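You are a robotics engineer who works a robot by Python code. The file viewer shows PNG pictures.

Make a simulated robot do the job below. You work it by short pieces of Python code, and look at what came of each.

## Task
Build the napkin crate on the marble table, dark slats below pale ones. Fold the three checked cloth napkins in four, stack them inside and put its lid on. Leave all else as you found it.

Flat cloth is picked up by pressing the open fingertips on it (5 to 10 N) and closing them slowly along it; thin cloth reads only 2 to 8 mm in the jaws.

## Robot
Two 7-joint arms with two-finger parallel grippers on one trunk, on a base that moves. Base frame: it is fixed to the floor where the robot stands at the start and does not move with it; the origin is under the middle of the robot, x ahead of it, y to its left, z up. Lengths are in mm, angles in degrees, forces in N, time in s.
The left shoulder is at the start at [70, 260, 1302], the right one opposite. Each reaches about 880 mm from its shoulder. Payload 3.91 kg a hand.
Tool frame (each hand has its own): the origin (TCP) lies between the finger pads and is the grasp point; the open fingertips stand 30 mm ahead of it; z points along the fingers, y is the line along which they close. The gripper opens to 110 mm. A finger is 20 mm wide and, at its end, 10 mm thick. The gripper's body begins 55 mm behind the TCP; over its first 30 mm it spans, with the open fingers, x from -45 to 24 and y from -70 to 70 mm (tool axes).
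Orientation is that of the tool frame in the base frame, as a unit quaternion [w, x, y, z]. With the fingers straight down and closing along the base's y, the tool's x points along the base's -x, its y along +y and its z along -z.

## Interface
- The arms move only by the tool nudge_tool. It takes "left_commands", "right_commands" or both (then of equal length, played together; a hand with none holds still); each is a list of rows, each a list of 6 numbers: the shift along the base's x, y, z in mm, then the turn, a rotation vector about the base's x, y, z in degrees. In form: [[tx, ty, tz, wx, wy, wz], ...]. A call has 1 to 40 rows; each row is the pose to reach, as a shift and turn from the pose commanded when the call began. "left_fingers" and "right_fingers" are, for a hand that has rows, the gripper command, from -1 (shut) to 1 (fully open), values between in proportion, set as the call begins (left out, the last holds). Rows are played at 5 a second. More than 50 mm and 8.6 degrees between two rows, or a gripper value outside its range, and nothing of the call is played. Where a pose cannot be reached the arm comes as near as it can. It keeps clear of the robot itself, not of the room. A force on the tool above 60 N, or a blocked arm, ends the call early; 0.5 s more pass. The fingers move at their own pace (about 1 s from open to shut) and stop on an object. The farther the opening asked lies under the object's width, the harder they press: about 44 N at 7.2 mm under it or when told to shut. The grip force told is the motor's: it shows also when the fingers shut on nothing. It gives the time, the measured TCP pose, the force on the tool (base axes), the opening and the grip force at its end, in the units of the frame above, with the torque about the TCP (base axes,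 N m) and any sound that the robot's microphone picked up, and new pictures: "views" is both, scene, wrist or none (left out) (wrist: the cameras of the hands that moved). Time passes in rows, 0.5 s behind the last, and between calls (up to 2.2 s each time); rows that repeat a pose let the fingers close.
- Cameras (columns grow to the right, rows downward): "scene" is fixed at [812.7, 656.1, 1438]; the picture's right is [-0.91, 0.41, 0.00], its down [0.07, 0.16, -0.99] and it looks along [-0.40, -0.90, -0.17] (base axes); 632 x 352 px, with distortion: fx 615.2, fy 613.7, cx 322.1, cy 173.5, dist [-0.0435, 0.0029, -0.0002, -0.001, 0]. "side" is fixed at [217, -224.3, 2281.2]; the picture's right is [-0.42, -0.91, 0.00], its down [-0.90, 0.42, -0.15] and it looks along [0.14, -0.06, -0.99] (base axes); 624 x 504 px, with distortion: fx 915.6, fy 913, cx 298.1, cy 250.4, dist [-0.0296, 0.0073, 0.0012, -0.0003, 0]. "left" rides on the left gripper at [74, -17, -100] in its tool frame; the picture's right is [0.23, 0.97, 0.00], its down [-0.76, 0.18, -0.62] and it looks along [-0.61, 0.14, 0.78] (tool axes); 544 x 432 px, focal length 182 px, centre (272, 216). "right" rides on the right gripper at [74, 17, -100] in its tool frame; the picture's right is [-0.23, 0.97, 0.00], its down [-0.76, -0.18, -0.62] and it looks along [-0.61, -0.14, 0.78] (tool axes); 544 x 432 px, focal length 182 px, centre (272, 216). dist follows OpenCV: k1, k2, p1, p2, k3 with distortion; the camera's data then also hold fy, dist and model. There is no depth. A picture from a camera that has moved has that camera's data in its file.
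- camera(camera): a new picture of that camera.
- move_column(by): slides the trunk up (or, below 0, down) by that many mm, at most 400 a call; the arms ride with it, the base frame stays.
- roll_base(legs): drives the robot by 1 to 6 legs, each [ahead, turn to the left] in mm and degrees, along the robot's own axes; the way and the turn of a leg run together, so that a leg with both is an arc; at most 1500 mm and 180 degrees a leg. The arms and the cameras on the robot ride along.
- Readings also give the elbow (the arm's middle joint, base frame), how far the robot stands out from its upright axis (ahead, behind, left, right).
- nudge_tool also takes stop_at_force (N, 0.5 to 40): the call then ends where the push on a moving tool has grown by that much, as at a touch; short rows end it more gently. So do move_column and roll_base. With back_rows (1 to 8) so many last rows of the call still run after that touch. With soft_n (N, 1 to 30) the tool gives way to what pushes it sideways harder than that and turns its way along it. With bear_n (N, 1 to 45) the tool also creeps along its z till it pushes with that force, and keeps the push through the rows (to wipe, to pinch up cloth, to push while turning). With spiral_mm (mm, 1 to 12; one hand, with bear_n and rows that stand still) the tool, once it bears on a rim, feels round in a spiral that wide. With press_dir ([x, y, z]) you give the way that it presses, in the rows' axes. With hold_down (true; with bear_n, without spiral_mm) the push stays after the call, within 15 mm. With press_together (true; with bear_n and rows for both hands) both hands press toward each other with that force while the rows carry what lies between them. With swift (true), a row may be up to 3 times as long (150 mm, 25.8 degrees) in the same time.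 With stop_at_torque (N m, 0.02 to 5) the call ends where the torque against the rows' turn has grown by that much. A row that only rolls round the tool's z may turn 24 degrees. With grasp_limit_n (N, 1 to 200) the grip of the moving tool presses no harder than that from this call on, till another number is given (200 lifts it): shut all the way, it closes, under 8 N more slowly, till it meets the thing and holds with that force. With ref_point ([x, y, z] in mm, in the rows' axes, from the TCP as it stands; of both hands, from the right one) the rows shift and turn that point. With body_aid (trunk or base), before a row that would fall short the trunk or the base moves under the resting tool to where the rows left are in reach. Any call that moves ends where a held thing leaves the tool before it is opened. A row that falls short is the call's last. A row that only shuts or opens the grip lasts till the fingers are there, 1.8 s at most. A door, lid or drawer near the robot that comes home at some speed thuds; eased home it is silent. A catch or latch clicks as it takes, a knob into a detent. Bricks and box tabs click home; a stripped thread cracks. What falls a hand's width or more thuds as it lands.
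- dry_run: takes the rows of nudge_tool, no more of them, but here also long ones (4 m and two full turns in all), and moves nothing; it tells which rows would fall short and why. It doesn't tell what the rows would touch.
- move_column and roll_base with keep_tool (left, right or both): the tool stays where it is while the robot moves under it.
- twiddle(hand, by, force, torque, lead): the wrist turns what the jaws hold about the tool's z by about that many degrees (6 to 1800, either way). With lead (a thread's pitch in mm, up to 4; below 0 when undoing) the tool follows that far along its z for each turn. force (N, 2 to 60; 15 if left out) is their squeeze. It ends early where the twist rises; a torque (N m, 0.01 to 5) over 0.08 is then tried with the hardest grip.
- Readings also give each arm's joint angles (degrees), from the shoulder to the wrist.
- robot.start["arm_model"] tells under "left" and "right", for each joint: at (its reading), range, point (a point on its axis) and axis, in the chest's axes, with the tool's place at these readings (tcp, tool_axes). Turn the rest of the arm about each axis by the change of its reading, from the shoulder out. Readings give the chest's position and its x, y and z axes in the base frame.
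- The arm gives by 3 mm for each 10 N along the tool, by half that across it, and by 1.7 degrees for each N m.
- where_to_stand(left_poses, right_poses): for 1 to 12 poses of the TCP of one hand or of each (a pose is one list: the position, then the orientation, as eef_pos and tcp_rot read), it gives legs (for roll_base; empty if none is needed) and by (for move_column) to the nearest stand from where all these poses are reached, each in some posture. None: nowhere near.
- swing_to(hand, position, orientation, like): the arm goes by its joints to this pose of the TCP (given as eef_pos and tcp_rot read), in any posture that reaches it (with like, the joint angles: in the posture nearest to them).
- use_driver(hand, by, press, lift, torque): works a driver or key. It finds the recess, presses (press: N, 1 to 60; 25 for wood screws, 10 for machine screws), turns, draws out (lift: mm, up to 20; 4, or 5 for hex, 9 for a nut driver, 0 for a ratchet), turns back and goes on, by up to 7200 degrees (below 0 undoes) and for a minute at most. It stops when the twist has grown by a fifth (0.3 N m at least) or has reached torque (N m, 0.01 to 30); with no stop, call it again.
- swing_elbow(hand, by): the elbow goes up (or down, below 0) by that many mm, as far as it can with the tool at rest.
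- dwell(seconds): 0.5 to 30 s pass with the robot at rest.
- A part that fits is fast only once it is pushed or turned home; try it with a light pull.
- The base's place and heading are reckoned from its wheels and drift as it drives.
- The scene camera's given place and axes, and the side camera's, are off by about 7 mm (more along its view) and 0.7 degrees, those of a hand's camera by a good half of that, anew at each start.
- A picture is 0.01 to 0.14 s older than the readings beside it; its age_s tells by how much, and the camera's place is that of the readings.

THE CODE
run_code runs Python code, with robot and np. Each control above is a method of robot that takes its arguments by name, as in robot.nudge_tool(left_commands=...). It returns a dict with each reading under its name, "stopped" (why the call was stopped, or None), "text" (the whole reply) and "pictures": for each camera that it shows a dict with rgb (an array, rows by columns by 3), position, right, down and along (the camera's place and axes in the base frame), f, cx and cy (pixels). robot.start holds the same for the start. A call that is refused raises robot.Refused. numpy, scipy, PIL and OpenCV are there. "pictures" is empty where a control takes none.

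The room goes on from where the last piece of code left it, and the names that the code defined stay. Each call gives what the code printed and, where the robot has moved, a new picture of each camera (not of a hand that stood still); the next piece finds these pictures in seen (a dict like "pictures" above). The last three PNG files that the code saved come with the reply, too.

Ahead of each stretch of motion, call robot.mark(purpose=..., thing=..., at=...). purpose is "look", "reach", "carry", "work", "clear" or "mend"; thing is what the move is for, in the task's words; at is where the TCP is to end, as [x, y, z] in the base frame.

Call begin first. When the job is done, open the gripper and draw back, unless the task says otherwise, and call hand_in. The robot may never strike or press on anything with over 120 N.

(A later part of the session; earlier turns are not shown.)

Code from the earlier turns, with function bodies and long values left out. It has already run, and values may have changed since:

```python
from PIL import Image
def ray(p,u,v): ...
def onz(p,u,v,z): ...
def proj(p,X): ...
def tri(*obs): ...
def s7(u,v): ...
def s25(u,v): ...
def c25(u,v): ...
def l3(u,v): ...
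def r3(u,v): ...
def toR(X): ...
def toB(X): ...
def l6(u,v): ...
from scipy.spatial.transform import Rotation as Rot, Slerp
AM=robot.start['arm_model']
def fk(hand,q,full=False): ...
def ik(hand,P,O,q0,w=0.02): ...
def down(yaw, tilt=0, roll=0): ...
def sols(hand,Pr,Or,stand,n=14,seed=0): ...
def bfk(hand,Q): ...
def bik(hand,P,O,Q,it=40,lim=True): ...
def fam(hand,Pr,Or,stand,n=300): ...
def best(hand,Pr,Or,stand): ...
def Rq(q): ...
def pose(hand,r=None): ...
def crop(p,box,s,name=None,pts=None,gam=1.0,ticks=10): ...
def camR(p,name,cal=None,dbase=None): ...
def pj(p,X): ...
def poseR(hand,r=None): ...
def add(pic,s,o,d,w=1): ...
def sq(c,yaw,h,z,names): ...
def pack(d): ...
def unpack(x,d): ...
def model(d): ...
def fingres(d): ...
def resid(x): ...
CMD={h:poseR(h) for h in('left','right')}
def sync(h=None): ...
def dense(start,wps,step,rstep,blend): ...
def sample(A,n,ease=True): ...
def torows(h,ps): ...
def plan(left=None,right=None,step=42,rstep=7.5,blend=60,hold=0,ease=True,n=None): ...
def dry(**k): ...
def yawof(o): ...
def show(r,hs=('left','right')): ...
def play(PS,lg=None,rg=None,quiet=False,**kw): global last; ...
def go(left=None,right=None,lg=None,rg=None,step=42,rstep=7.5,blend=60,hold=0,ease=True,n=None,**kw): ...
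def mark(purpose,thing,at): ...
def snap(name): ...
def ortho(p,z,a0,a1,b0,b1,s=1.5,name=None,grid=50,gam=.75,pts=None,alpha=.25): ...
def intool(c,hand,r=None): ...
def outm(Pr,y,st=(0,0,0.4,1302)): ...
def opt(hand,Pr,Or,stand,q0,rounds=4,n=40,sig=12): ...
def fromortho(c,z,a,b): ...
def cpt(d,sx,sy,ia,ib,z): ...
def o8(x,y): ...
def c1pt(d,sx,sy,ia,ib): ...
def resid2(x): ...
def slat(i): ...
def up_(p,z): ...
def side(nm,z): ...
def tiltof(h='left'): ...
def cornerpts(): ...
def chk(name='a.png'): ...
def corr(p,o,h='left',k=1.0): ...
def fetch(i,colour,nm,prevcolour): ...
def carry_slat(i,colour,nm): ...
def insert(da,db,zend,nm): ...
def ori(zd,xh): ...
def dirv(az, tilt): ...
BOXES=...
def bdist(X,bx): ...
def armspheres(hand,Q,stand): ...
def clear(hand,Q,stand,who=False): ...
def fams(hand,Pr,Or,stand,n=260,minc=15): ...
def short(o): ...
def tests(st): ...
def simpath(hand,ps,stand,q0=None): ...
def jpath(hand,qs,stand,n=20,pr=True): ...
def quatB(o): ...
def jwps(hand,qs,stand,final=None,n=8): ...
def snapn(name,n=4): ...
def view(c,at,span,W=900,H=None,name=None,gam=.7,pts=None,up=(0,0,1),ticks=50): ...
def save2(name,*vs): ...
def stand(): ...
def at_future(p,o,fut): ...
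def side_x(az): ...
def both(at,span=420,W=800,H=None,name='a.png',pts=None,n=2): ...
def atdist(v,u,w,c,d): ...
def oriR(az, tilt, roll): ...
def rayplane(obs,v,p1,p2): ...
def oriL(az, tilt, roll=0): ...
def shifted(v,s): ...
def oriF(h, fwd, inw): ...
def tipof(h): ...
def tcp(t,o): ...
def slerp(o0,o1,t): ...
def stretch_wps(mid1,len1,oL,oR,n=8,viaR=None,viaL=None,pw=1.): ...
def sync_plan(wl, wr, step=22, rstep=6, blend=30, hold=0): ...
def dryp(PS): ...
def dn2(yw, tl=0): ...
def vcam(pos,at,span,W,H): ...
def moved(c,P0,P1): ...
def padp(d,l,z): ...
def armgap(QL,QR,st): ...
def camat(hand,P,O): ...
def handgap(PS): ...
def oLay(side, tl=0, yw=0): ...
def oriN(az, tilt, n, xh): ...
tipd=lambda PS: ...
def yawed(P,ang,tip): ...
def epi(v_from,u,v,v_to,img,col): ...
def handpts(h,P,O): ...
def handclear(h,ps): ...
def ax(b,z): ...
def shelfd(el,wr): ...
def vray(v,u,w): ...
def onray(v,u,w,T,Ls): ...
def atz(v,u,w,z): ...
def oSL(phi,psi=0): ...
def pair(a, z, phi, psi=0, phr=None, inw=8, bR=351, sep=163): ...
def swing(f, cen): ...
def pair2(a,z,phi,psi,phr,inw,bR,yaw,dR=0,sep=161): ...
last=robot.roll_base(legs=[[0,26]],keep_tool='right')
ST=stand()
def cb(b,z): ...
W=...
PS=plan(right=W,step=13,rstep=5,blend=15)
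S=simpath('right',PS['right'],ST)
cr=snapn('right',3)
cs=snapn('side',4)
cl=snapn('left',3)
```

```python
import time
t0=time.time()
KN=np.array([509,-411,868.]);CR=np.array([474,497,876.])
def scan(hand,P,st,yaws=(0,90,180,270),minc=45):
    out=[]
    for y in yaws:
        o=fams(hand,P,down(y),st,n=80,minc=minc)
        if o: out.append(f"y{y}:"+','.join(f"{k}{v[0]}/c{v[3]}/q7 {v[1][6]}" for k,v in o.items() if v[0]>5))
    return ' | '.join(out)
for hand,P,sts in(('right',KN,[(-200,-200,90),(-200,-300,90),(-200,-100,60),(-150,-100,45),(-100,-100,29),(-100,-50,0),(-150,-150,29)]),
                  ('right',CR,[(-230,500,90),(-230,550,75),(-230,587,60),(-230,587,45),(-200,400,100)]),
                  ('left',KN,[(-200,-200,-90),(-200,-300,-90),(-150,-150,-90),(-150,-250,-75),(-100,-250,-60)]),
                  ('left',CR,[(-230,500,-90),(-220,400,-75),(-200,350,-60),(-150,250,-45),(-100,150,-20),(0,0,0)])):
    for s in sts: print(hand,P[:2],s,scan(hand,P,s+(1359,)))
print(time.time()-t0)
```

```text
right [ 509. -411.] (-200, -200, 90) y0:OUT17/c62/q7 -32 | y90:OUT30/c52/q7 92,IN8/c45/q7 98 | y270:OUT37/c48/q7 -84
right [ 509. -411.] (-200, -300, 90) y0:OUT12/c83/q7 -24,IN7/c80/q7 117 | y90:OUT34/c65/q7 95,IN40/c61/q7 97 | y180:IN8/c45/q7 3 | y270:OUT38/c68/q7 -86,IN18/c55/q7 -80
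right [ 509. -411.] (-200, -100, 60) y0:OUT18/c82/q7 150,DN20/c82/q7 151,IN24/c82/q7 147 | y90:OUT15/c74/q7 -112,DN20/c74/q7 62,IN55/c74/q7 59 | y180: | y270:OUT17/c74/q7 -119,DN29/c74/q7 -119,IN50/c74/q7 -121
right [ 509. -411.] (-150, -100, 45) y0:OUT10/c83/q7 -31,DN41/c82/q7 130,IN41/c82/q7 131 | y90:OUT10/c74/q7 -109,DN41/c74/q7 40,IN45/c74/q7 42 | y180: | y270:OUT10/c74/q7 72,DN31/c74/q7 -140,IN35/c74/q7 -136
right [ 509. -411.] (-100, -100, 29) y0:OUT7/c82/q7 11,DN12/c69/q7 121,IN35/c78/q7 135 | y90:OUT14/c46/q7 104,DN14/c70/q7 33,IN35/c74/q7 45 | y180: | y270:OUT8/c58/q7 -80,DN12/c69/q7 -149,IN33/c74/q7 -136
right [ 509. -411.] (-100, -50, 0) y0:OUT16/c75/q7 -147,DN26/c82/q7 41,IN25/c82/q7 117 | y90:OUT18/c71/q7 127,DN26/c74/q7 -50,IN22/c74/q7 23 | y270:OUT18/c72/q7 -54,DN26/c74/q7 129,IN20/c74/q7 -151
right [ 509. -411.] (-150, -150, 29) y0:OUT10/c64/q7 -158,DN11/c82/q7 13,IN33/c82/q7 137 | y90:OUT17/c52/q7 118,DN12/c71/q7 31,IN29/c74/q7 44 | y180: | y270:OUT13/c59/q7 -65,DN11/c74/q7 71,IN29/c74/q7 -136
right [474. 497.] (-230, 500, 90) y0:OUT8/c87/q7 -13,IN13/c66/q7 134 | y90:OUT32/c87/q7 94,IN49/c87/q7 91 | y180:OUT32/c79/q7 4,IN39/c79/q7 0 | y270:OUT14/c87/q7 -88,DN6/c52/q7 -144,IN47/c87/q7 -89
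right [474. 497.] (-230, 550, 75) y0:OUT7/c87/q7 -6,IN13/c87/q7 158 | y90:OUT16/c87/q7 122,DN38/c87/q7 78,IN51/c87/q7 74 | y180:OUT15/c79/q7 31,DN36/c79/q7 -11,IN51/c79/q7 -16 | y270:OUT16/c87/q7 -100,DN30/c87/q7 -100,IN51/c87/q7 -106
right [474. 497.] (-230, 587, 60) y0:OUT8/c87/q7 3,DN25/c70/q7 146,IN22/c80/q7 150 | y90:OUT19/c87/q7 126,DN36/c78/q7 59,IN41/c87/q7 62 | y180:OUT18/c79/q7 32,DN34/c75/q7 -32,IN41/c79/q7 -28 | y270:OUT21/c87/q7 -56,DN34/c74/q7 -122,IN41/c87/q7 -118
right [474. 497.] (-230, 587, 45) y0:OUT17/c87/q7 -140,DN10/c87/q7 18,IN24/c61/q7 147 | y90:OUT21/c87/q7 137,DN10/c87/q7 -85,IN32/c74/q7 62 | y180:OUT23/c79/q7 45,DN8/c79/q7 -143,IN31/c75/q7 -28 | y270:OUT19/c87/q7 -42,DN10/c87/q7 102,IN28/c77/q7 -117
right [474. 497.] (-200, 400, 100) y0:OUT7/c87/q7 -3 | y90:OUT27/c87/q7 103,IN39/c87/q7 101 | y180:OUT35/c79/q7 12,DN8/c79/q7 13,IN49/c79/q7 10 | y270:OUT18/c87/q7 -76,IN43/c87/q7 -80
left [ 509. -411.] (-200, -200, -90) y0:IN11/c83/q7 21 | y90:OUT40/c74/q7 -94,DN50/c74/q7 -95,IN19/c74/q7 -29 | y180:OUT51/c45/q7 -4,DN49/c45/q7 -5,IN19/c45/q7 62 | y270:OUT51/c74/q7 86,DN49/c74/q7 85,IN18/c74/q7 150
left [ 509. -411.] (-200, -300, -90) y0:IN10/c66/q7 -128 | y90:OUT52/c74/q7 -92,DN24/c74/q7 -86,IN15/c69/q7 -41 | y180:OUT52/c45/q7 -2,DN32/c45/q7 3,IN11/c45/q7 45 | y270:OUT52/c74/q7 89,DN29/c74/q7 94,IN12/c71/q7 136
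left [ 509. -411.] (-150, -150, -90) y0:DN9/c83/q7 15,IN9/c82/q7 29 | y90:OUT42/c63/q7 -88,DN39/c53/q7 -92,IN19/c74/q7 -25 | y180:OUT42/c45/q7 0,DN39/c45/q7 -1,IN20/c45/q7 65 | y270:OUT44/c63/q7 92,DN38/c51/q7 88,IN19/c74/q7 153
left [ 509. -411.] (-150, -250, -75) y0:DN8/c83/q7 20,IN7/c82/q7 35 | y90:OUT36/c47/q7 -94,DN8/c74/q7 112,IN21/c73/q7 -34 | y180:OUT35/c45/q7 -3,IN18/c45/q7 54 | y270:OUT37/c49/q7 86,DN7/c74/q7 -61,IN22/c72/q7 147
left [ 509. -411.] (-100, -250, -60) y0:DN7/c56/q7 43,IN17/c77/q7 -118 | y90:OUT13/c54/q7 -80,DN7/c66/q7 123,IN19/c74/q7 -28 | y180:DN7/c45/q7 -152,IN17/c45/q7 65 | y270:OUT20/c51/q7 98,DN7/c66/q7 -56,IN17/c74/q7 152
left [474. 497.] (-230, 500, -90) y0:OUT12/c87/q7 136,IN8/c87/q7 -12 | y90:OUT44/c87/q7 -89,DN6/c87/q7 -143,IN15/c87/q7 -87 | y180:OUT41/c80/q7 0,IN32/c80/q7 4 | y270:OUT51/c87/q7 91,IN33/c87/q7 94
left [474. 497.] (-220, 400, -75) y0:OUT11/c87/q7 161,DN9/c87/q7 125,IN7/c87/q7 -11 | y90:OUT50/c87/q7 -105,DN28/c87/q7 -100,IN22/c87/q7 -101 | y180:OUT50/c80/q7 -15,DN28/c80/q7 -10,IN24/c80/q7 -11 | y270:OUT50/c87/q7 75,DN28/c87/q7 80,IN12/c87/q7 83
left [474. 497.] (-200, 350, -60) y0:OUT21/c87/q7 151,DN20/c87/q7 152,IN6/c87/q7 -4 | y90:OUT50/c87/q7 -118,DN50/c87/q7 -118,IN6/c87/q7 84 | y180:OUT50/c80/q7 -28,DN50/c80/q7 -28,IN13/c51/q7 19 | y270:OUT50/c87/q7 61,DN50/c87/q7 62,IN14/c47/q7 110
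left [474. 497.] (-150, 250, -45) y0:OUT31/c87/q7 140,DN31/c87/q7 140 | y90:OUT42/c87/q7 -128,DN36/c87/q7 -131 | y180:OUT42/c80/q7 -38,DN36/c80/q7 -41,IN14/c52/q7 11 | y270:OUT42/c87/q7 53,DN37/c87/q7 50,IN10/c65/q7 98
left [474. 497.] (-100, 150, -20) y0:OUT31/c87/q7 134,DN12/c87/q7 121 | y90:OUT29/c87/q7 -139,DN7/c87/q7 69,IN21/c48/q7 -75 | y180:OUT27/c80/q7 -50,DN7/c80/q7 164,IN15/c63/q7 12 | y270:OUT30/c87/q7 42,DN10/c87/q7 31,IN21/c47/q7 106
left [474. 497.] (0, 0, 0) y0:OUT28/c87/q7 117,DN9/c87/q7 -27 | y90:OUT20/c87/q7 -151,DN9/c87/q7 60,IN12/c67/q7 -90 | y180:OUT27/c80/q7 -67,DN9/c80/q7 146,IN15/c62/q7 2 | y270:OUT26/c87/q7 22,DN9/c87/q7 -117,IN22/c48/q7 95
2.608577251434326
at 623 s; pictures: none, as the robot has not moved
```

```python
HD=-81.
def onl(d,h=HD): return (ST[0]+d*np.cos(np.radians(h)),ST[1]+d*np.sin(np.radians(h)),h,1359.)
OL=dn2(0,20)
for d in(700,760,820,880):
    o=fams('left',tcp((509,-411,838),OL)[0],OL,onl(d),n=200,minc=40);print('pick',d,np.round(onl(d)),{k:(v[0],v[1].tolist(),v[2].tolist(),v[3]) for k,v in o.items()})
for d in(100,160,220,280,340):
    o=fams('left',tcp((474,497,846),OL)[0],OL,onl(d),n=200,minc=40);print('place',d,np.round(onl(d)),{k:(v[0],v[1].tolist(),v[2].tolist(),v[3]) for k,v in o.items()})
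for p in[(330,-400,930),(300,-420,930),(280,-440,940)]:
    o=fams('left',tcp(p,OL)[0],OL,onl(800),n=200,minc=40);print('ready',p,{k:(v[0],v[1].tolist(),v[2].tolist(),v[3]) for k,v in o.items()})
print(AM['left']['range'])
```

```text
pick 700 [-162. -105.  -81. 1359.] {'OUT': (32, [69, 65, -112, 86, -52, -26, 12], [460, -247, 1280], 44), 'DN': (24, [4, 20, 20, 89, 27, -90, -147], [254, -167, 1011], 77), 'IN': (25, [74, 4, 121, 88, 39, -18, 85], [215, -475, 1237], 77)}
pick 760 [-153. -164.  -81. 1359.] {'OUT': (34, [64, 72, -111, 96, -49, -31, 13], [482, -259, 1287], 52), 'DN': (23, [-3, 15, 35, 99, -6, -91, -127], [233, -179, 998], 77), 'IN': (26, [70, 4, 119, 96, 43, -28, 80], [222, -527, 1214], 77)}
pick 820 [-143. -223.  -81. 1359.] {'OUT': (38, [56, 79, -107, 104, -45, -36, 11], [499, -271, 1295], 59), 'DN': (24, [-9, 11, 40, 106, 7, -91, -143], [207, -205, 991], 77), 'IN': (27, [63, 4, 116, 103, 51, -38, 75], [231, -568, 1179], 77)}
pick 880 [-134. -282.  -81. 1359.] {'OUT': (34, [6, 85, -61, 110, -40, -41, 5], [507, -274, 1298], 58), 'DN': (34, [-15, 83, -36, 109, -43, -42, 3], [504, -259, 1288], 48), 'IN': (24, [-4, 2, 67, 109, -42, -90, -123], [173, -287, 982], 64)}
place 100 [-256.  488.  -81. 1359.] {'OUT': (44, [19, 95, -102, 100, -3, -24, -11], [386, 527, 1362], 76), 'DN': (34, [-32, 96, -58, 100, 3, -24, -6], [390, 497, 1364], 76), 'IN': (27, [4, 12, 78, 96, 53, -87, 129], [122, 447, 996], 76)}
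place 160 [-247.  429.  -81. 1359.] {'OUT': (44, [-13, 95, -88, 99, 14, -24, -10], [397, 458, 1360], 76), 'DN': (15, [-50, 30, 59, 95, -62, -43, -71], [195, 663, 1145], 76), 'IN': (28, [141, 85, 115, 99, 17, -24, -9], [399, 445, 1357], 76)}
place 220 [-237.  369.  -81. 1359.] {'OUT': (46, [-20, 92, -94, 97, 28, -24, -12], [405, 408, 1344], 76), 'DN': (7, [-59, 93, -57, 96, 30, -24, -10], [406, 399, 1340], 76), 'IN': (35, [134, 88, 111, 96, 29, -24, -11], [405, 403, 1341], 76)}
place 280 [-228.  310.  -81. 1359.] {'OUT': (41, [-24, 88, -102, 92, 40, -23, -12], [409, 365, 1319], 76), 'DN': (0, [-65, 87, -58, 92, 38, -22, -14], [407, 375, 1325], 76), 'IN': (37, [133, 92, 103, 92, 39, -23, -13], [408, 370, 1322], 76)}
place 340 [-218.  251.  -81. 1359.] {'OUT': (33, [-30, 81, -107, 84, 50, -23, -10], [407, 331, 1289], 62), 'DN': (5, [164, 100, 55, 84, 53, -25, -7], [408, 321, 1280], 51), 'IN': (36, [130, 98, 98, 85, 47, -21, -13], [405, 343, 1301], 73)}
ready (330, -400, 930) {'OUT': (2, [85, 51, -135, 140, -82, -42, 86], [438, -437, 1313], 138), 'IN': (5, [88, -10, 138, 139, 32, -46, 68], [136, -609, 1320], 138)}
ready (300, -420, 930) {'OUT': (4, [89, 39, -142, 140, -76, -40, 95], [388, -500, 1328], 150), 'IN': (2, [87, -21, 136, 139, 32, -43, 79], [65, -605, 1315], 138)}
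ready (280, -440, 940) {'OUT': (4, [89, 35, -137, 140, -80, -35, 99], [371, -516, 1330], 146), 'IN': (1, [94, -22, 146, 139, 21, -39, 86], [54, -605, 1358], 137)}
[[-66.0, 170.0], [-23.0, 147.0], [-147.0, 147.0], [2.0, 144.0], [-84.0, 84.0], [-115.0, 115.0], [-172.0, 172.0]]
at 623 s; pictures: none, as the robot has not moved
```

```python
for h in(-86,-90):
  print('H',h)
  for d in(800,880,960):
    o=fams('left',tcp((509,-411,838),OL)[0],OL,onl(d,h),n=200,minc=60);print('pick',d,np.round(onl(d,h)),{k:(v[0],v[1].tolist(),v[2].tolist(),v[3]) for k,v in o.items() if k!='IN'})
    p=(310,-411,930);o=fams('left',tcp(p,OL)[0],OL,onl(d,h),n=200,minc=60);print('   ready',p,{k:(v[0],v[1].tolist(),v[2].tolist(),v[3]) for k,v in o.items() if k!='IN'})
  for d in(60,140,220):
    o=fams('left',tcp((474,497,846),OL)[0],OL,onl(d,h),n=200,minc=60);print('place',d,np.round(onl(d,h)),{k:(v[0],v[1].tolist(),v[2].tolist(),v[3]) for k,v in o.items() if k!='IN'})
```

```text
H -86
pick 800 [-216. -211.  -86. 1359.] {'OUT': (47, [41, 85, -95, 92, -36, -25, 0], [426, -274, 1311], 62), 'DN': (28, [-3, 15, 59, 94, -10, -87, -142], [170, -254, 999], 77)}
   ready (310, -411, 930) {'OUT': (8, [90, 72, -138, 136, -73, -44, 62], [411, -376, 1335], 157), 'DN': (3, [-30, 35, 6, 135, 40, -112, -120], [260, -121, 1077], 105)}
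pick 880 [-210. -291.  -86. 1359.] {'OUT': (45, [32, 92, -100, 98, -22, -26, -2], [433, -322, 1339], 77), 'DN': (45, [-9, 92, -60, 98, -20, -26, -1], [434, -329, 1341], 77)}
   ready (310, -411, 930) {'OUT': (0, [80, 80, -137, 143, -73, -56, 62], [428, -398, 1321], 155), 'DN': (2, [-38, 14, 26, 142, 28, -105, -133], [145, -132, 1057], 98)}
pick 960 [-205. -371.  -86. 1359.] {'OUT': (42, [16, 94, -102, 101, -3, -27, -5], [439, -390, 1355], 77), 'DN': (32, [-33, 95, -58, 101, 1, -27, -2], [440, -414, 1356], 77)}
   ready (310, -411, 930) {'OUT': (0, [32, 98, -118, 143, -4, -67, -5], [436, -372, 1370], 144), 'DN': (0, [-51, 96, -53, 144, 37, -66, -29], [440, -420, 1355], 138)}
place 60 [-267.  527.  -86. 1359.] {'OUT': (47, [-17, 96, -74, 97, 2, -22, -3], [377, 492, 1363], 76), 'DN': (32, [-34, 96, -60, 97, 4, -22, -1], [377, 481, 1363], 76)}
place 140 [-262.  447.  -86. 1359.] {'OUT': (48, [-18, 93, -91, 95, 20, -22, -5], [382, 425, 1351], 76), 'DN': (10, [-56, 30, 59, 91, -57, -38, -70], [199, 660, 1170], 76)}
place 220 [-256.  367.  -86. 1359.] {'OUT': (41, [-20, 88, -105, 89, 37, -21, -5], [383, 364, 1321], 76), 'DN': (2, [-63, 88, -60, 89, 35, -20, -6], [383, 372, 1326], 76)}
H -90
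pick 800 [-272. -213.  -90. 1359.] {'OUT': (56, [28, 88, -90, 81, -27, -14, -3], [366, -303, 1322], 77), 'DN': (55, [-2, 88, -59, 81, -28, -14, -5], [366, -298, 1319], 77)}
   ready (310, -411, 930) {'OUT': (14, [82, 93, -124, 129, -67, -42, 35], [368, -287, 1341], 138), 'DN': (14, [1, 93, -48, 129, -61, -42, 35], [368, -304, 1358], 156)}
pick 880 [-272. -293.  -90. 1359.] {'OUT': (54, [11, 92, -89, 86, -11, -14, -1], [368, -366, 1345], 77), 'DN': (44, [-21, 93, -60, 86, -9, -13, 0], [368, -375, 1346], 77)}
   ready (310, -411, 930) {'OUT': (10, [-17, 104, -61, 134, -20, -49, 18], [363, -396, 1416], 157), 'DN': (10, [-40, 109, -47, 133, -8, -49, 18], [355, -442, 1421], 157)}
pick 960 [-272. -373.  -90. 1359.] {'OUT': (54, [-9, 93, -89, 86, 7, -14, 1], [369, -442, 1347], 77), 'DN': (10, [-56, 94, -47, 86, 11, -14, 4], [368, -459, 1344], 77)}
   ready (310, -411, 930) {'OUT': (10, [36, 107, -125, 134, 2, -50, -12], [358, -377, 1420], 157), 'DN': (0, [-66, 107, -56, 134, 44, -49, -14], [359, -527, 1378], 157)}
place 60 [-272.  527.  -90. 1359.] {'OUT': (49, [-14, 95, -86, 95, 10, -20, 0], [369, 455, 1359], 76), 'DN': (14, [-52, 96, -54, 95, 15, -21, 4], [368, 434, 1354], 76)}
place 140 [-272.  447.  -90. 1359.] {'OUT': (45, [-16, 91, -101, 91, 28, -20, 0], [368, 390, 1336], 76), 'DN': (3, [-62, 91, -56, 91, 28, -20, 1], [368, 386, 1334], 76)}
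place 220 [-272.  367.  -90. 1359.] {'OUT': (39, [-26, 84, -108, 82, 43, -20, 3], [362, 337, 1298], 74), 'DN': (5, [165, 97, 59, 82, 44, -21, 4], [361, 331, 1293], 69)}
at 623 s; pictures: none, as the robot has not moved
```

```python
def rob(x,y,z,st=None):
    st=st or ST;h=np.radians(st[2]);return np.array([st[0]+x*np.cos(h)-y*np.sin(h),st[1]+x*np.sin(h)+y*np.cos(h),z])
for (x,y,z,yw,tl) in[(470,-300,950,29,40),(480,-280,900,29,35),(500,-300,980,29,50),(450,-330,900,20,30)]:
    PS=plan(right=[tcp(rob(x,y,z),dn2(yw,tl))],step=35,rstep=7)
    S=simpath('right',PS['right'],ST);QL=np.array([last['left_joint angles']]*len(S))
    Sp,Rr=armspheres('right',S[-1,:7],ST)
    print((x,y,z),len(S),S[:,7].max().round(1),S[-1].round(),clear('right',S[:,:7],ST,who=True),'armgap',armgap(QL,S,ST).min(),'rad',(np.linalg.norm(Sp[0,:,:2]-ST[:2],axis=1)+Rr).max().round())
    print('  turn',{k:v for hh in range(29,-91,-10) for k,v in clear('right',S[-1:,:7],(ST[0],ST[1],hh,ST[3]),who=True).items()})
print([int(clear('left',np.array([last['left_joint angles']]),(ST[0],ST[1],hh,ST[3]))[0]) for hh in range(29,-91,-10)])
```

```text
(470, -300, 950) 7 0.0 [  69.   57. -110.  129.  -30.  -66.  -51.    0.] {} armgap 305.0 rad 693.0
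  turn {}
(480, -280, 900) 7 0.0 [  69.   49. -113.  120.  -33.  -61.  -45.    0.] {} armgap 276.0 rad 680.0
  turn {}
(500, -300, 980) 8 0.0 [  62.   59. -114.  129.   25.  -68. -101.    0.] {} armgap 305.0 rad 691.0
  turn {}
(450, -330, 900) 6 0.0 [  70.   53. -112.  122.  -47.  -58.  -28.    0.] {} armgap 319.0 rad 688.0
  turn {}
[97, 106, 106, 84, 106, 106, 106, 106, 128, 168, 147, 161]
at 623 s; pictures: none, as the robot has not moved
```

```python
w=tcp(rob(480,-280,940),dn2(29,40))
mark('clear','napkin crate',w[0])
r=go(right=[w],step=35,rstep=7)
mark('reach','lid',(509,-411,866))
last=robot.roll_base(legs=[[0,-90-ST[2]]]);sync();ST=stand();show(last);print(ST)
cl=snapn('left',2);cr=snapn('right',2)
Image.fromarray(np.concatenate([cl['rgb'],cr['rgb']],1)).resize((1632,648),Image.BICUBIC).save('lr.png')
ortho(cr,0,-1200,500,-1200,500,.5,'f.png',grid=200);
```

```text
> right joints allow a turn about the tool's z of: [230.0, -140.0]
right t=624.8 p=[266.3 566.9 962.1] yaw=-151.0 zax=[ 0.56  0.31 -0.77] F=[-1.1 -0.5  0.7] M=[ 0.06 -0.05 -0.01] gap=15.0 gf=0.1
    q=[  70   51 -111  127  -34  -67  -45] el=[ 259.  267. 1260.] err=[-0.8  0.5 -0.9]
left t=630.4 p=[-235.7   82.7  886. ] yaw=60.9 zax=[-0.82 -0.15 -0.55] F=[ 0.5  0.8 -0.5] M=[-0.09  0.1   0.07] gap=14.0 gf=0.0
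    q=[ 50  30 -89  84 -20   6 -68] el=[ 150.  251. 1139.] err=[0. 0. 0.]
right t=630.4 p=[-555.8  130.6  962.9] yaw=89.2 zax=[-0.01 -0.64 -0.77] F=[-0.1  1.2  0.9] M=[-0.05 -0.02 -0.01] gap=15.0 gf=0.0
    q=[  70   51 -111  127  -34  -67  -45] el=[-812.  285. 1260.] err=[0. 0. 0.]
(np.float64(-270.90394773224244), np.float64(587.4907838452332), -90.70195094532089, np.float64(1360.0))
at 630 s; pictures: scene, right, left, side, lr.png, f.png
```

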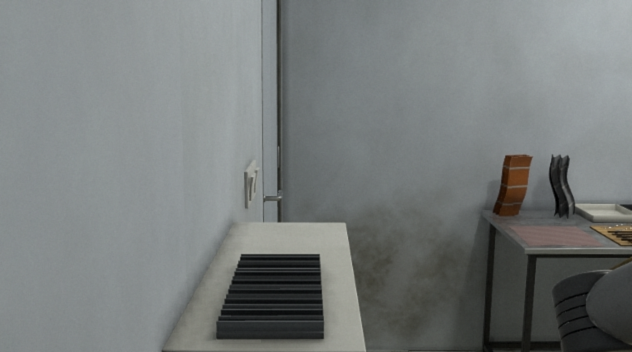

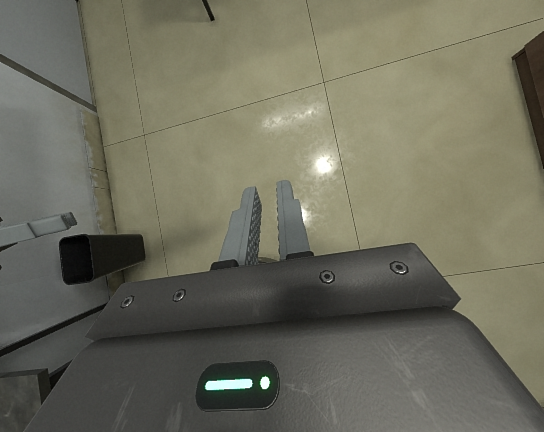

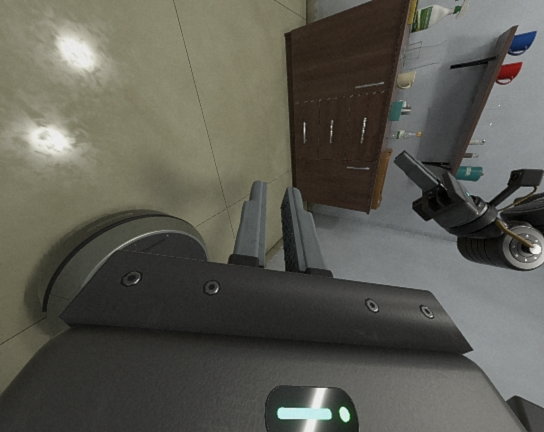

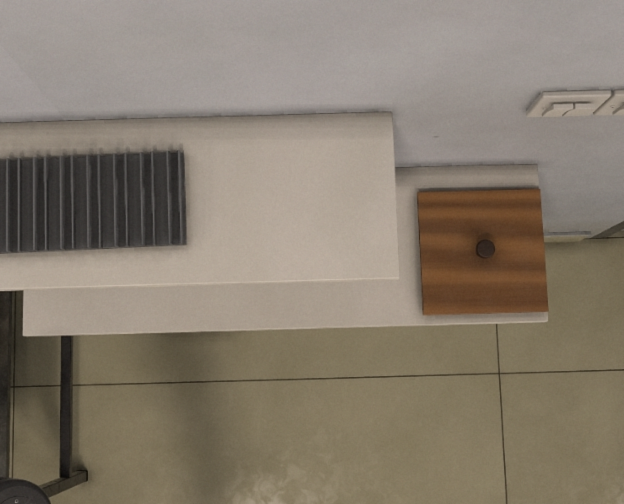

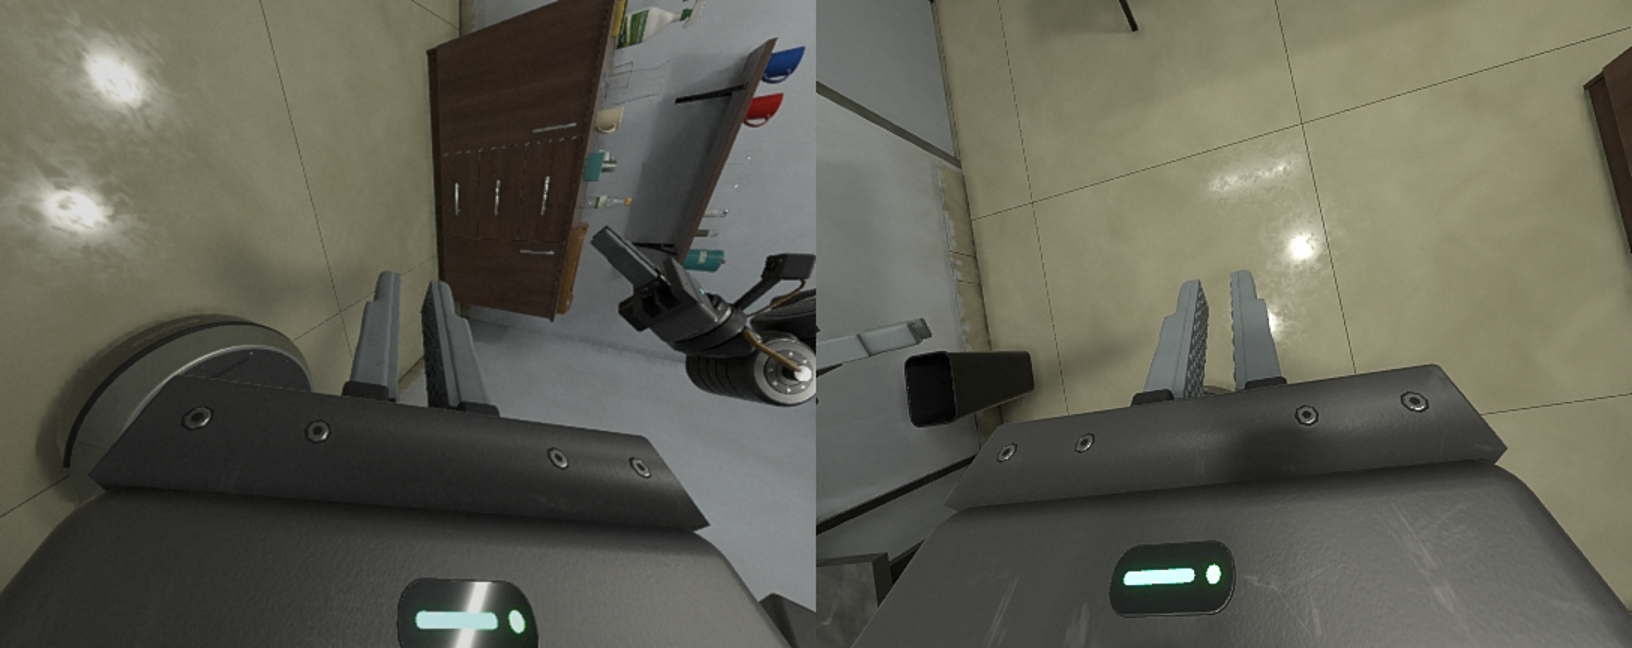

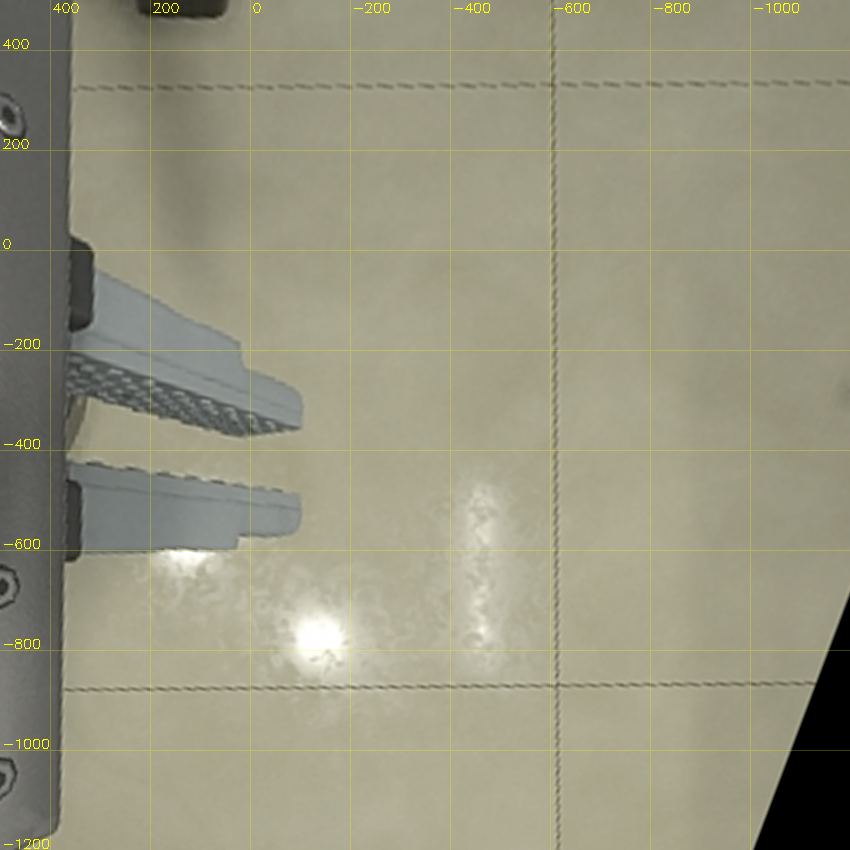

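```python
print('far table leg',atz(cr,212,21,0),'cabinet',atz(cr,513,57,0))
FUT=(ST[0]-5,-213,ST[2]+.5,1360.)
Q0=np.array(last['left_joint angles'])
pre=tcp((497,-411,905),OL)
o=fams('left',pre[0],OL,FUT,n=300,minc=60);print(o)
Q,P,O=jpath('left',[Q0,o['OUT'][1].astype(float)],FUT,n=20)
print([np.round(x[:,2],2).tolist() for x in O[::4]])
print('total turn',np.degrees(Rot.from_matrix(O[-1]@O[0].T).magnitude()))
```

```text
far table leg [ -275.1  -1210.39     0.  ] cabinet [-1798.23  -469.3      0.  ]
{'OUT': (49, array([ 30,  97, -85,  92, -34, -15,  -2]), array([ 364, -279, 1376]), 103), 'DN': (48, array([ -4,  99, -59,  92, -28, -14,   2]), array([ 362, -303, 1390]), 107), 'IN': (28, array([ 73,  36, 118,  89,  54, -24,  59]), array([ 228, -558, 1262]), 107)}
dev 126.0 clear {} tipclear {'lower': 12}
[[-236.0, -717.0, 886.0], [-156.0, -714.0, 854.0], [-73.0, -701.0, 828.0], [10.0, -681.0, 811.0], [93.0, -652.0, 802.0], [174.0, -618.0, 803.0], [253.0, -578.0, 814.0], [326.0, -533.0, 835.0], [394.0, -486.0, 866.0], [456.0, -438.0, 907.0]]
[[-0.82, -0.16, -0.55], [-0.64, -0.24, -0.73], [-0.4, -0.25, -0.88], [-0.14, -0.21, -0.97], [0.14, -0.11, -0.98]]
total turn 119.93416519137978
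at 630 s; pictures: none, as the robot has not moved
```

```python
mark('reach','lid',(509,-411,866))
last=robot.roll_base(legs=[[800,1.0]]);sync();ST=stand();show(last);print(ST)
W=[tcp((100,-640,930),slerp(CMD['left'][1],OL,.5)),tcp((400,-450,930),slerp(CMD['left'][1],OL,.93)),tcp((480,-411,915),OL)]
PS=plan(left=W,step=42,rstep=7.5,blend=120)
S=simpath('left',PS['left'],ST);print(S[::3].round());print(S[-1].round(),clear('left',S[:,:7],ST,who=True));dryp(PS)
```

```text
left t=635.1 p=[-245.8 -711.4  885.4] yaw=61.4 zax=[-0.82 -0.15 -0.55] F=[ 0.7 -0.  -0.8] M=[-0.04  0.15 -0.02] gap=14.0 gf=0.1
    q=[ 50  30 -89  84 -20   6 -68] el=[ 139. -539. 1139.] err=[0. 0. 0.]
right t=635.1 p=[-566.1 -665.7  962.4] yaw=89.5 zax=[-0.   -0.64 -0.77] F=[-0.3  1.2  1.1] M=[-0.02 -0.05  0.03] gap=15.0 gf=0.0
    q=[  70   51 -111  127  -34  -67  -45] el=[-824. -512. 1260.] err=[0. 0. 0.]
(np.float64(-284.1756176399345), np.float64(-207.4172566084166), -90.33257377424037, np.float64(1360.0))
[[ 49.  34. -88.  89. -20.   2. -66.   0.]
 [ 47.  51. -85. 106. -22. -13. -52.   0.]
 [ 48.  66. -84. 117. -27. -21. -37.   0.]
 [ 50.  78. -84. 121. -34. -25. -22.   0.]
 [ 48.  89. -86. 121. -37. -27. -12.   0.]
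 [ 46.  97. -88. 115. -40. -26.  -5.   0.]
 [ 43.  99. -91. 102. -40. -21.  -2.   0.]]
[ 42.  98. -93.  94. -39. -17.  -3.   0.] {}
21 rows: every row is in reach
at 635 s; pictures: scene, right, left, side
```

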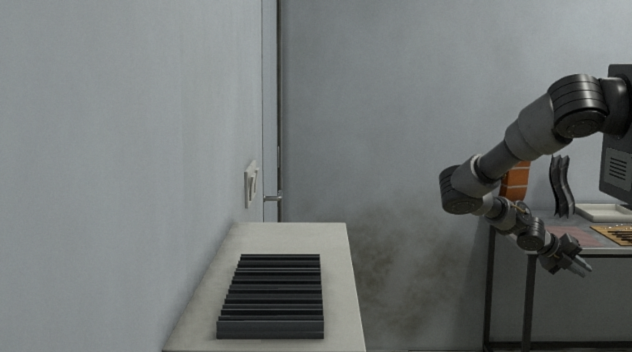

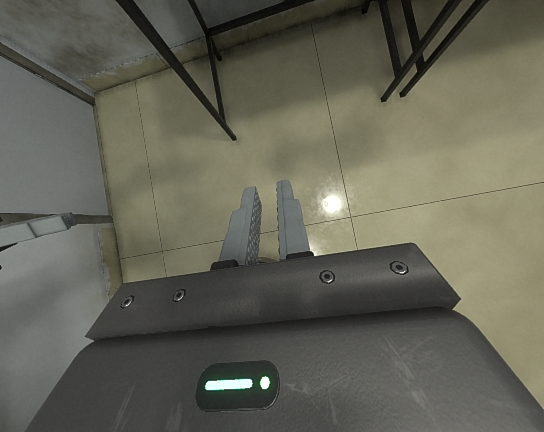

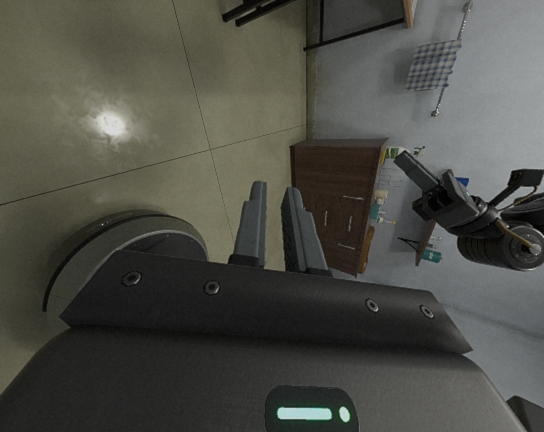

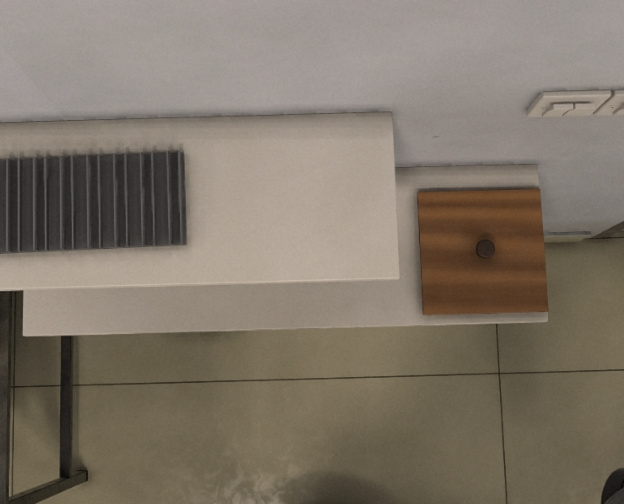

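```python
mark('reach','lid',(499,-411,866))
r=play(PS,lg=56,grasp_limit_n=200)
cl=snapn('left',3);lidcam1=cl
Image.fromarray(cl['rgb']).resize((1088,864),Image.BICUBIC).save('l.png')
ortho(cl,834,380,640,-540,-280,3.5,'o.png',grid=10,alpha=.15);
print(clear('left',np.array([last['left_joint angles']]),ST,who=True),cl['position'])
```

```text
> left joints allow a turn about the tool's z of: [170.0, -170.0]
left t=639.8 p=[ 469.9 -410.1  943.2] yaw=-180.0 zax=[ 0.34 -0.   -0.94] F=[ 0.3  0.3 -0.3] M=[-0.05  0.02 -0.02] gap=55.6 gf=0.1
    q=[ 40  98 -91  94 -38 -17  -2] el=[ 354. -263. 1378.] err=[0.2 0.9 0. ]
{} [ 506.45 -390.23 1056.56]
at 640 s; pictures: scene, left, side, l.png, o.png
```

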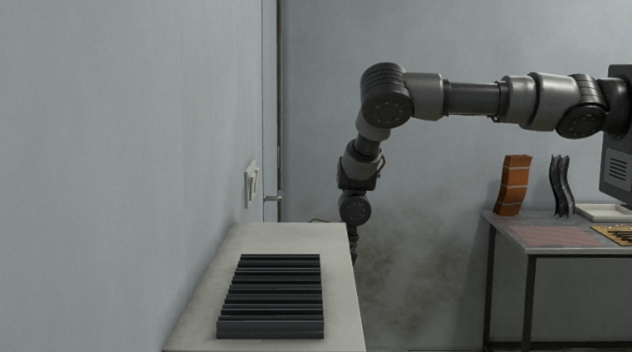

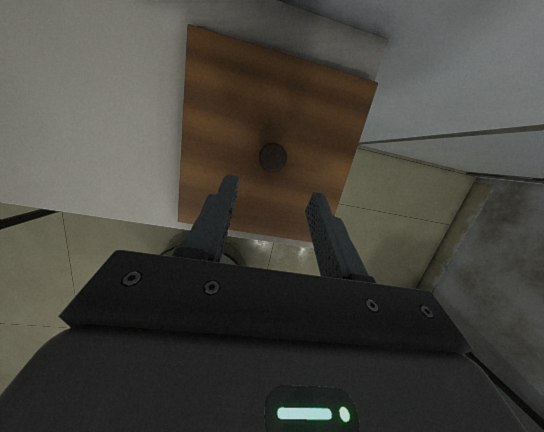

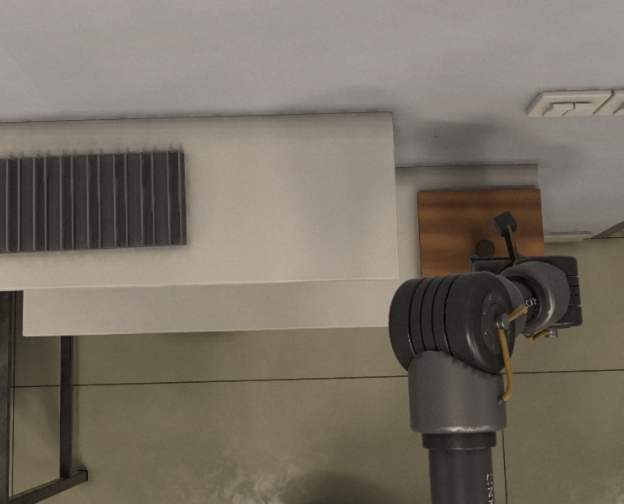

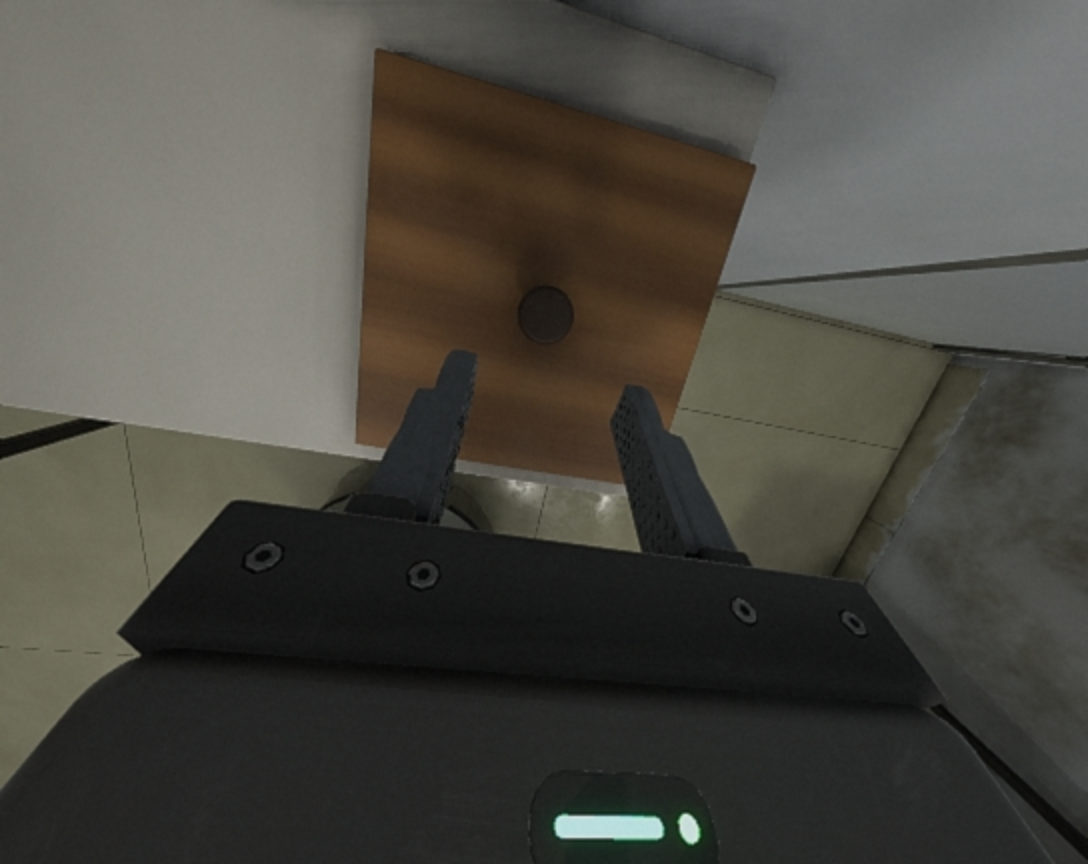

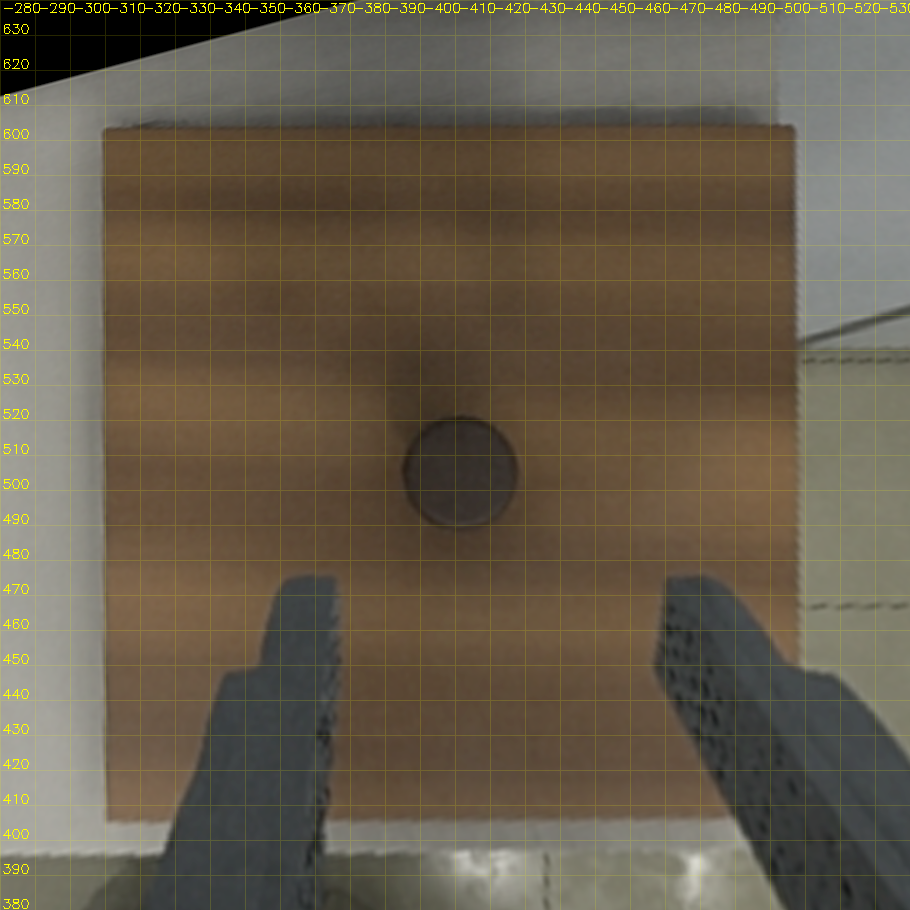

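```python
G=tcp((508.5,-409.3,840.3),OL)
mark('reach','lid',G[0])
r=go(left=[tcp((500,-409.3,875),OL),G],lg=48,step=20,blend=25,hold=1)
cl=snapn('left',2);ortho(cl,859.6,465,545,-450,-370,8,'o.png',grid=10,alpha=.15);
print(last['left_wrist_force'])
if abs(last['left_wrist_force'][2])<4:
    r=go(left=[G],lg=0,n=1,hold=4,grasp_limit_n=45)
    cl=snapn('left',3);lidcam2=cl
    ortho(cl,834,380,640,-540,-280,3.5,'o2.png',grid=10,alpha=.15);
```

```text
> left joints allow a turn about the tool's z of: [160.0, -170.0]
left t=641.4 p=[ 498.4 -408.5  869.1] yaw=-180.0 zax=[ 0.34 -0.   -0.94] F=[ 0.1 -0.5 -0.1] M=[0.05 0.   0.03] gap=47.9 gf=0.0
    q=[ 35  88 -97  78 -27 -11  -4] el=[ 353. -301. 1322.] err=[0.2 0.8 0.6]
[-0.1, -0.5, -0.1]
  > left joints allow a turn about the tool's z of: [160.0, -170.0]
left t=643.0 p=[ 498.3 -408.6  868.7] yaw=-180.0 zax=[ 0.34 -0.   -0.94] F=[1.3 0.  0.4] M=[-0.09 -0.07  0.  ] gap=28.7 gf=44.2
    q=[ 35  88 -97  78 -27 -11  -4] el=[ 353. -301. 1321.] err=[0.  0.7 0.2]
at 643 s; pictures: scene, left, side, o.png, o2.png
```

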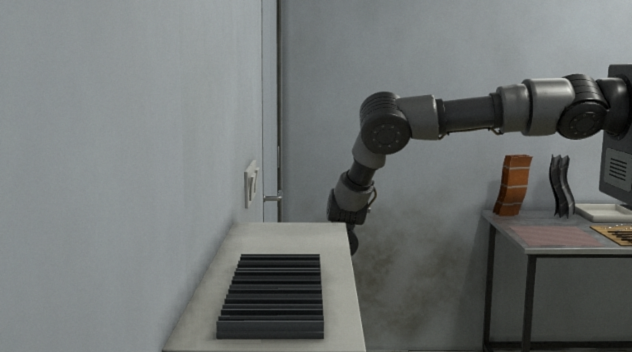

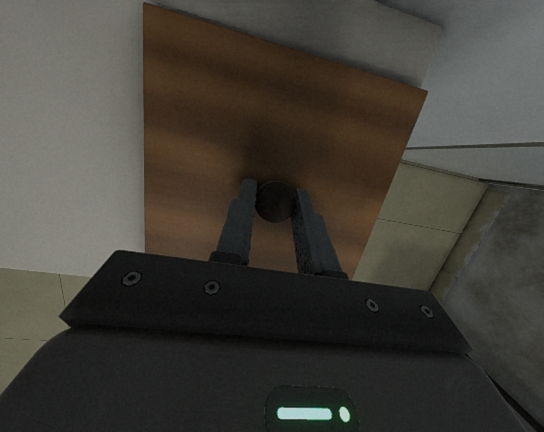

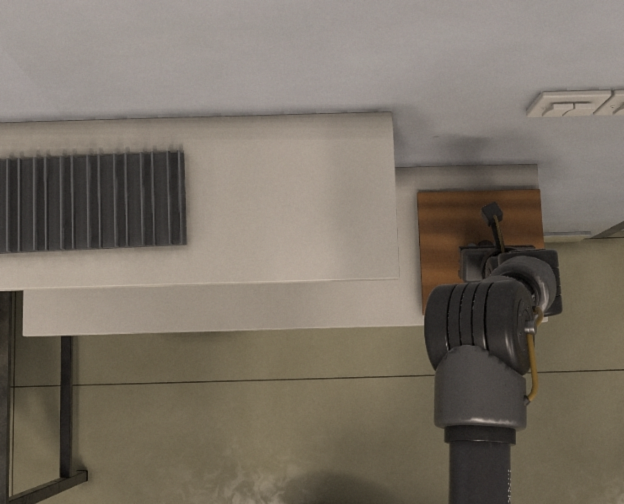

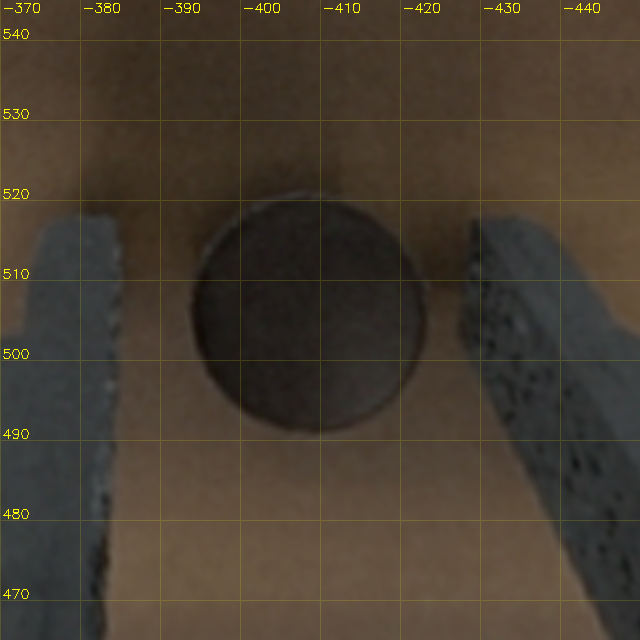

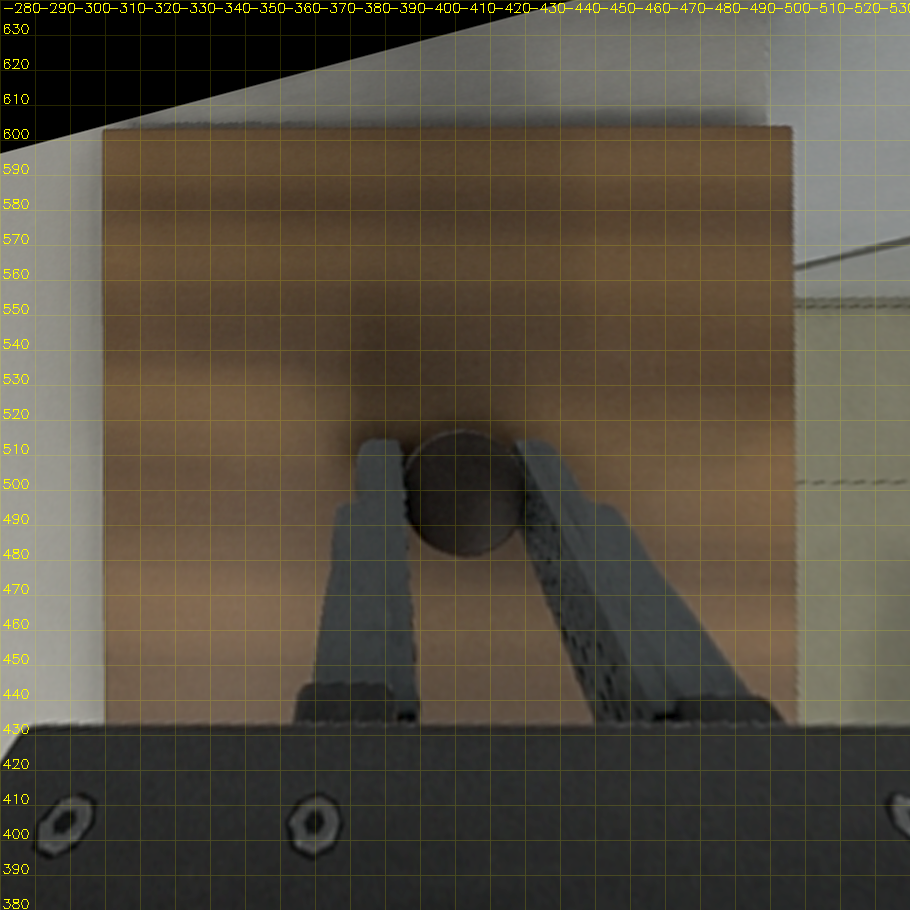

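```python
LIDOFF=np.array([505,-408.5,834])-poseR('left')[0];print(LIDOFF)
W=[tcp((506,-409.3,885),OL),tcp((440,-400,910),OL),tcp((310,-355,910),OL)]
PS=plan(left=W,step=30,blend=50)
S=simpath('left',PS['left'],ST);print(len(S),S[-1].round(),clear('left',S[:,:7],ST,who=True))
print([int(clear('left',S[-1:,:7],(ST[0],b,ST[2],ST[3]))[0]) for b in range(-200,600,80)])
mark('carry','lid',(468,497,875))
r=play(PS)
cl=snapn('left',3);lidcam3=cl
P=poseR('left')[0]+LIDOFF;print(P)
ortho(cl,P[2],P[0]-130,P[0]+130,P[1]-130,P[1]+130,3.5,'o2.png',grid=10,alpha=.15);
cs=snapn('scene',3);view(cs,P,420,900,500,'s.png');
```

```text
[  6.74   0.06 -34.7 ]
10 [ 36.  98. -96. 128. -41. -45.  20.   0.] {}
[115, 85, 84, 84, 84, 84, 84, 84, 84, 109]
  > left joints allow a turn about the tool's z of: [190.0, -150.0]
left t=645.5 p=[ 300.3 -353.7  938.7] yaw=-180.0 zax=[ 0.34 -0.   -0.94] F=[ 0.6  0.1 -2.5] M=[0.   0.09 0.  ] gap=28.7 gf=43.7
    q=[ 37  98 -98 128 -41 -45  20] el=[ 354. -263. 1374.] err=[0.6 1.3 0.5]
[ 307.05 -353.65  904.  ]
at 646 s; pictures: scene, left, side, o2.png, s.png
```

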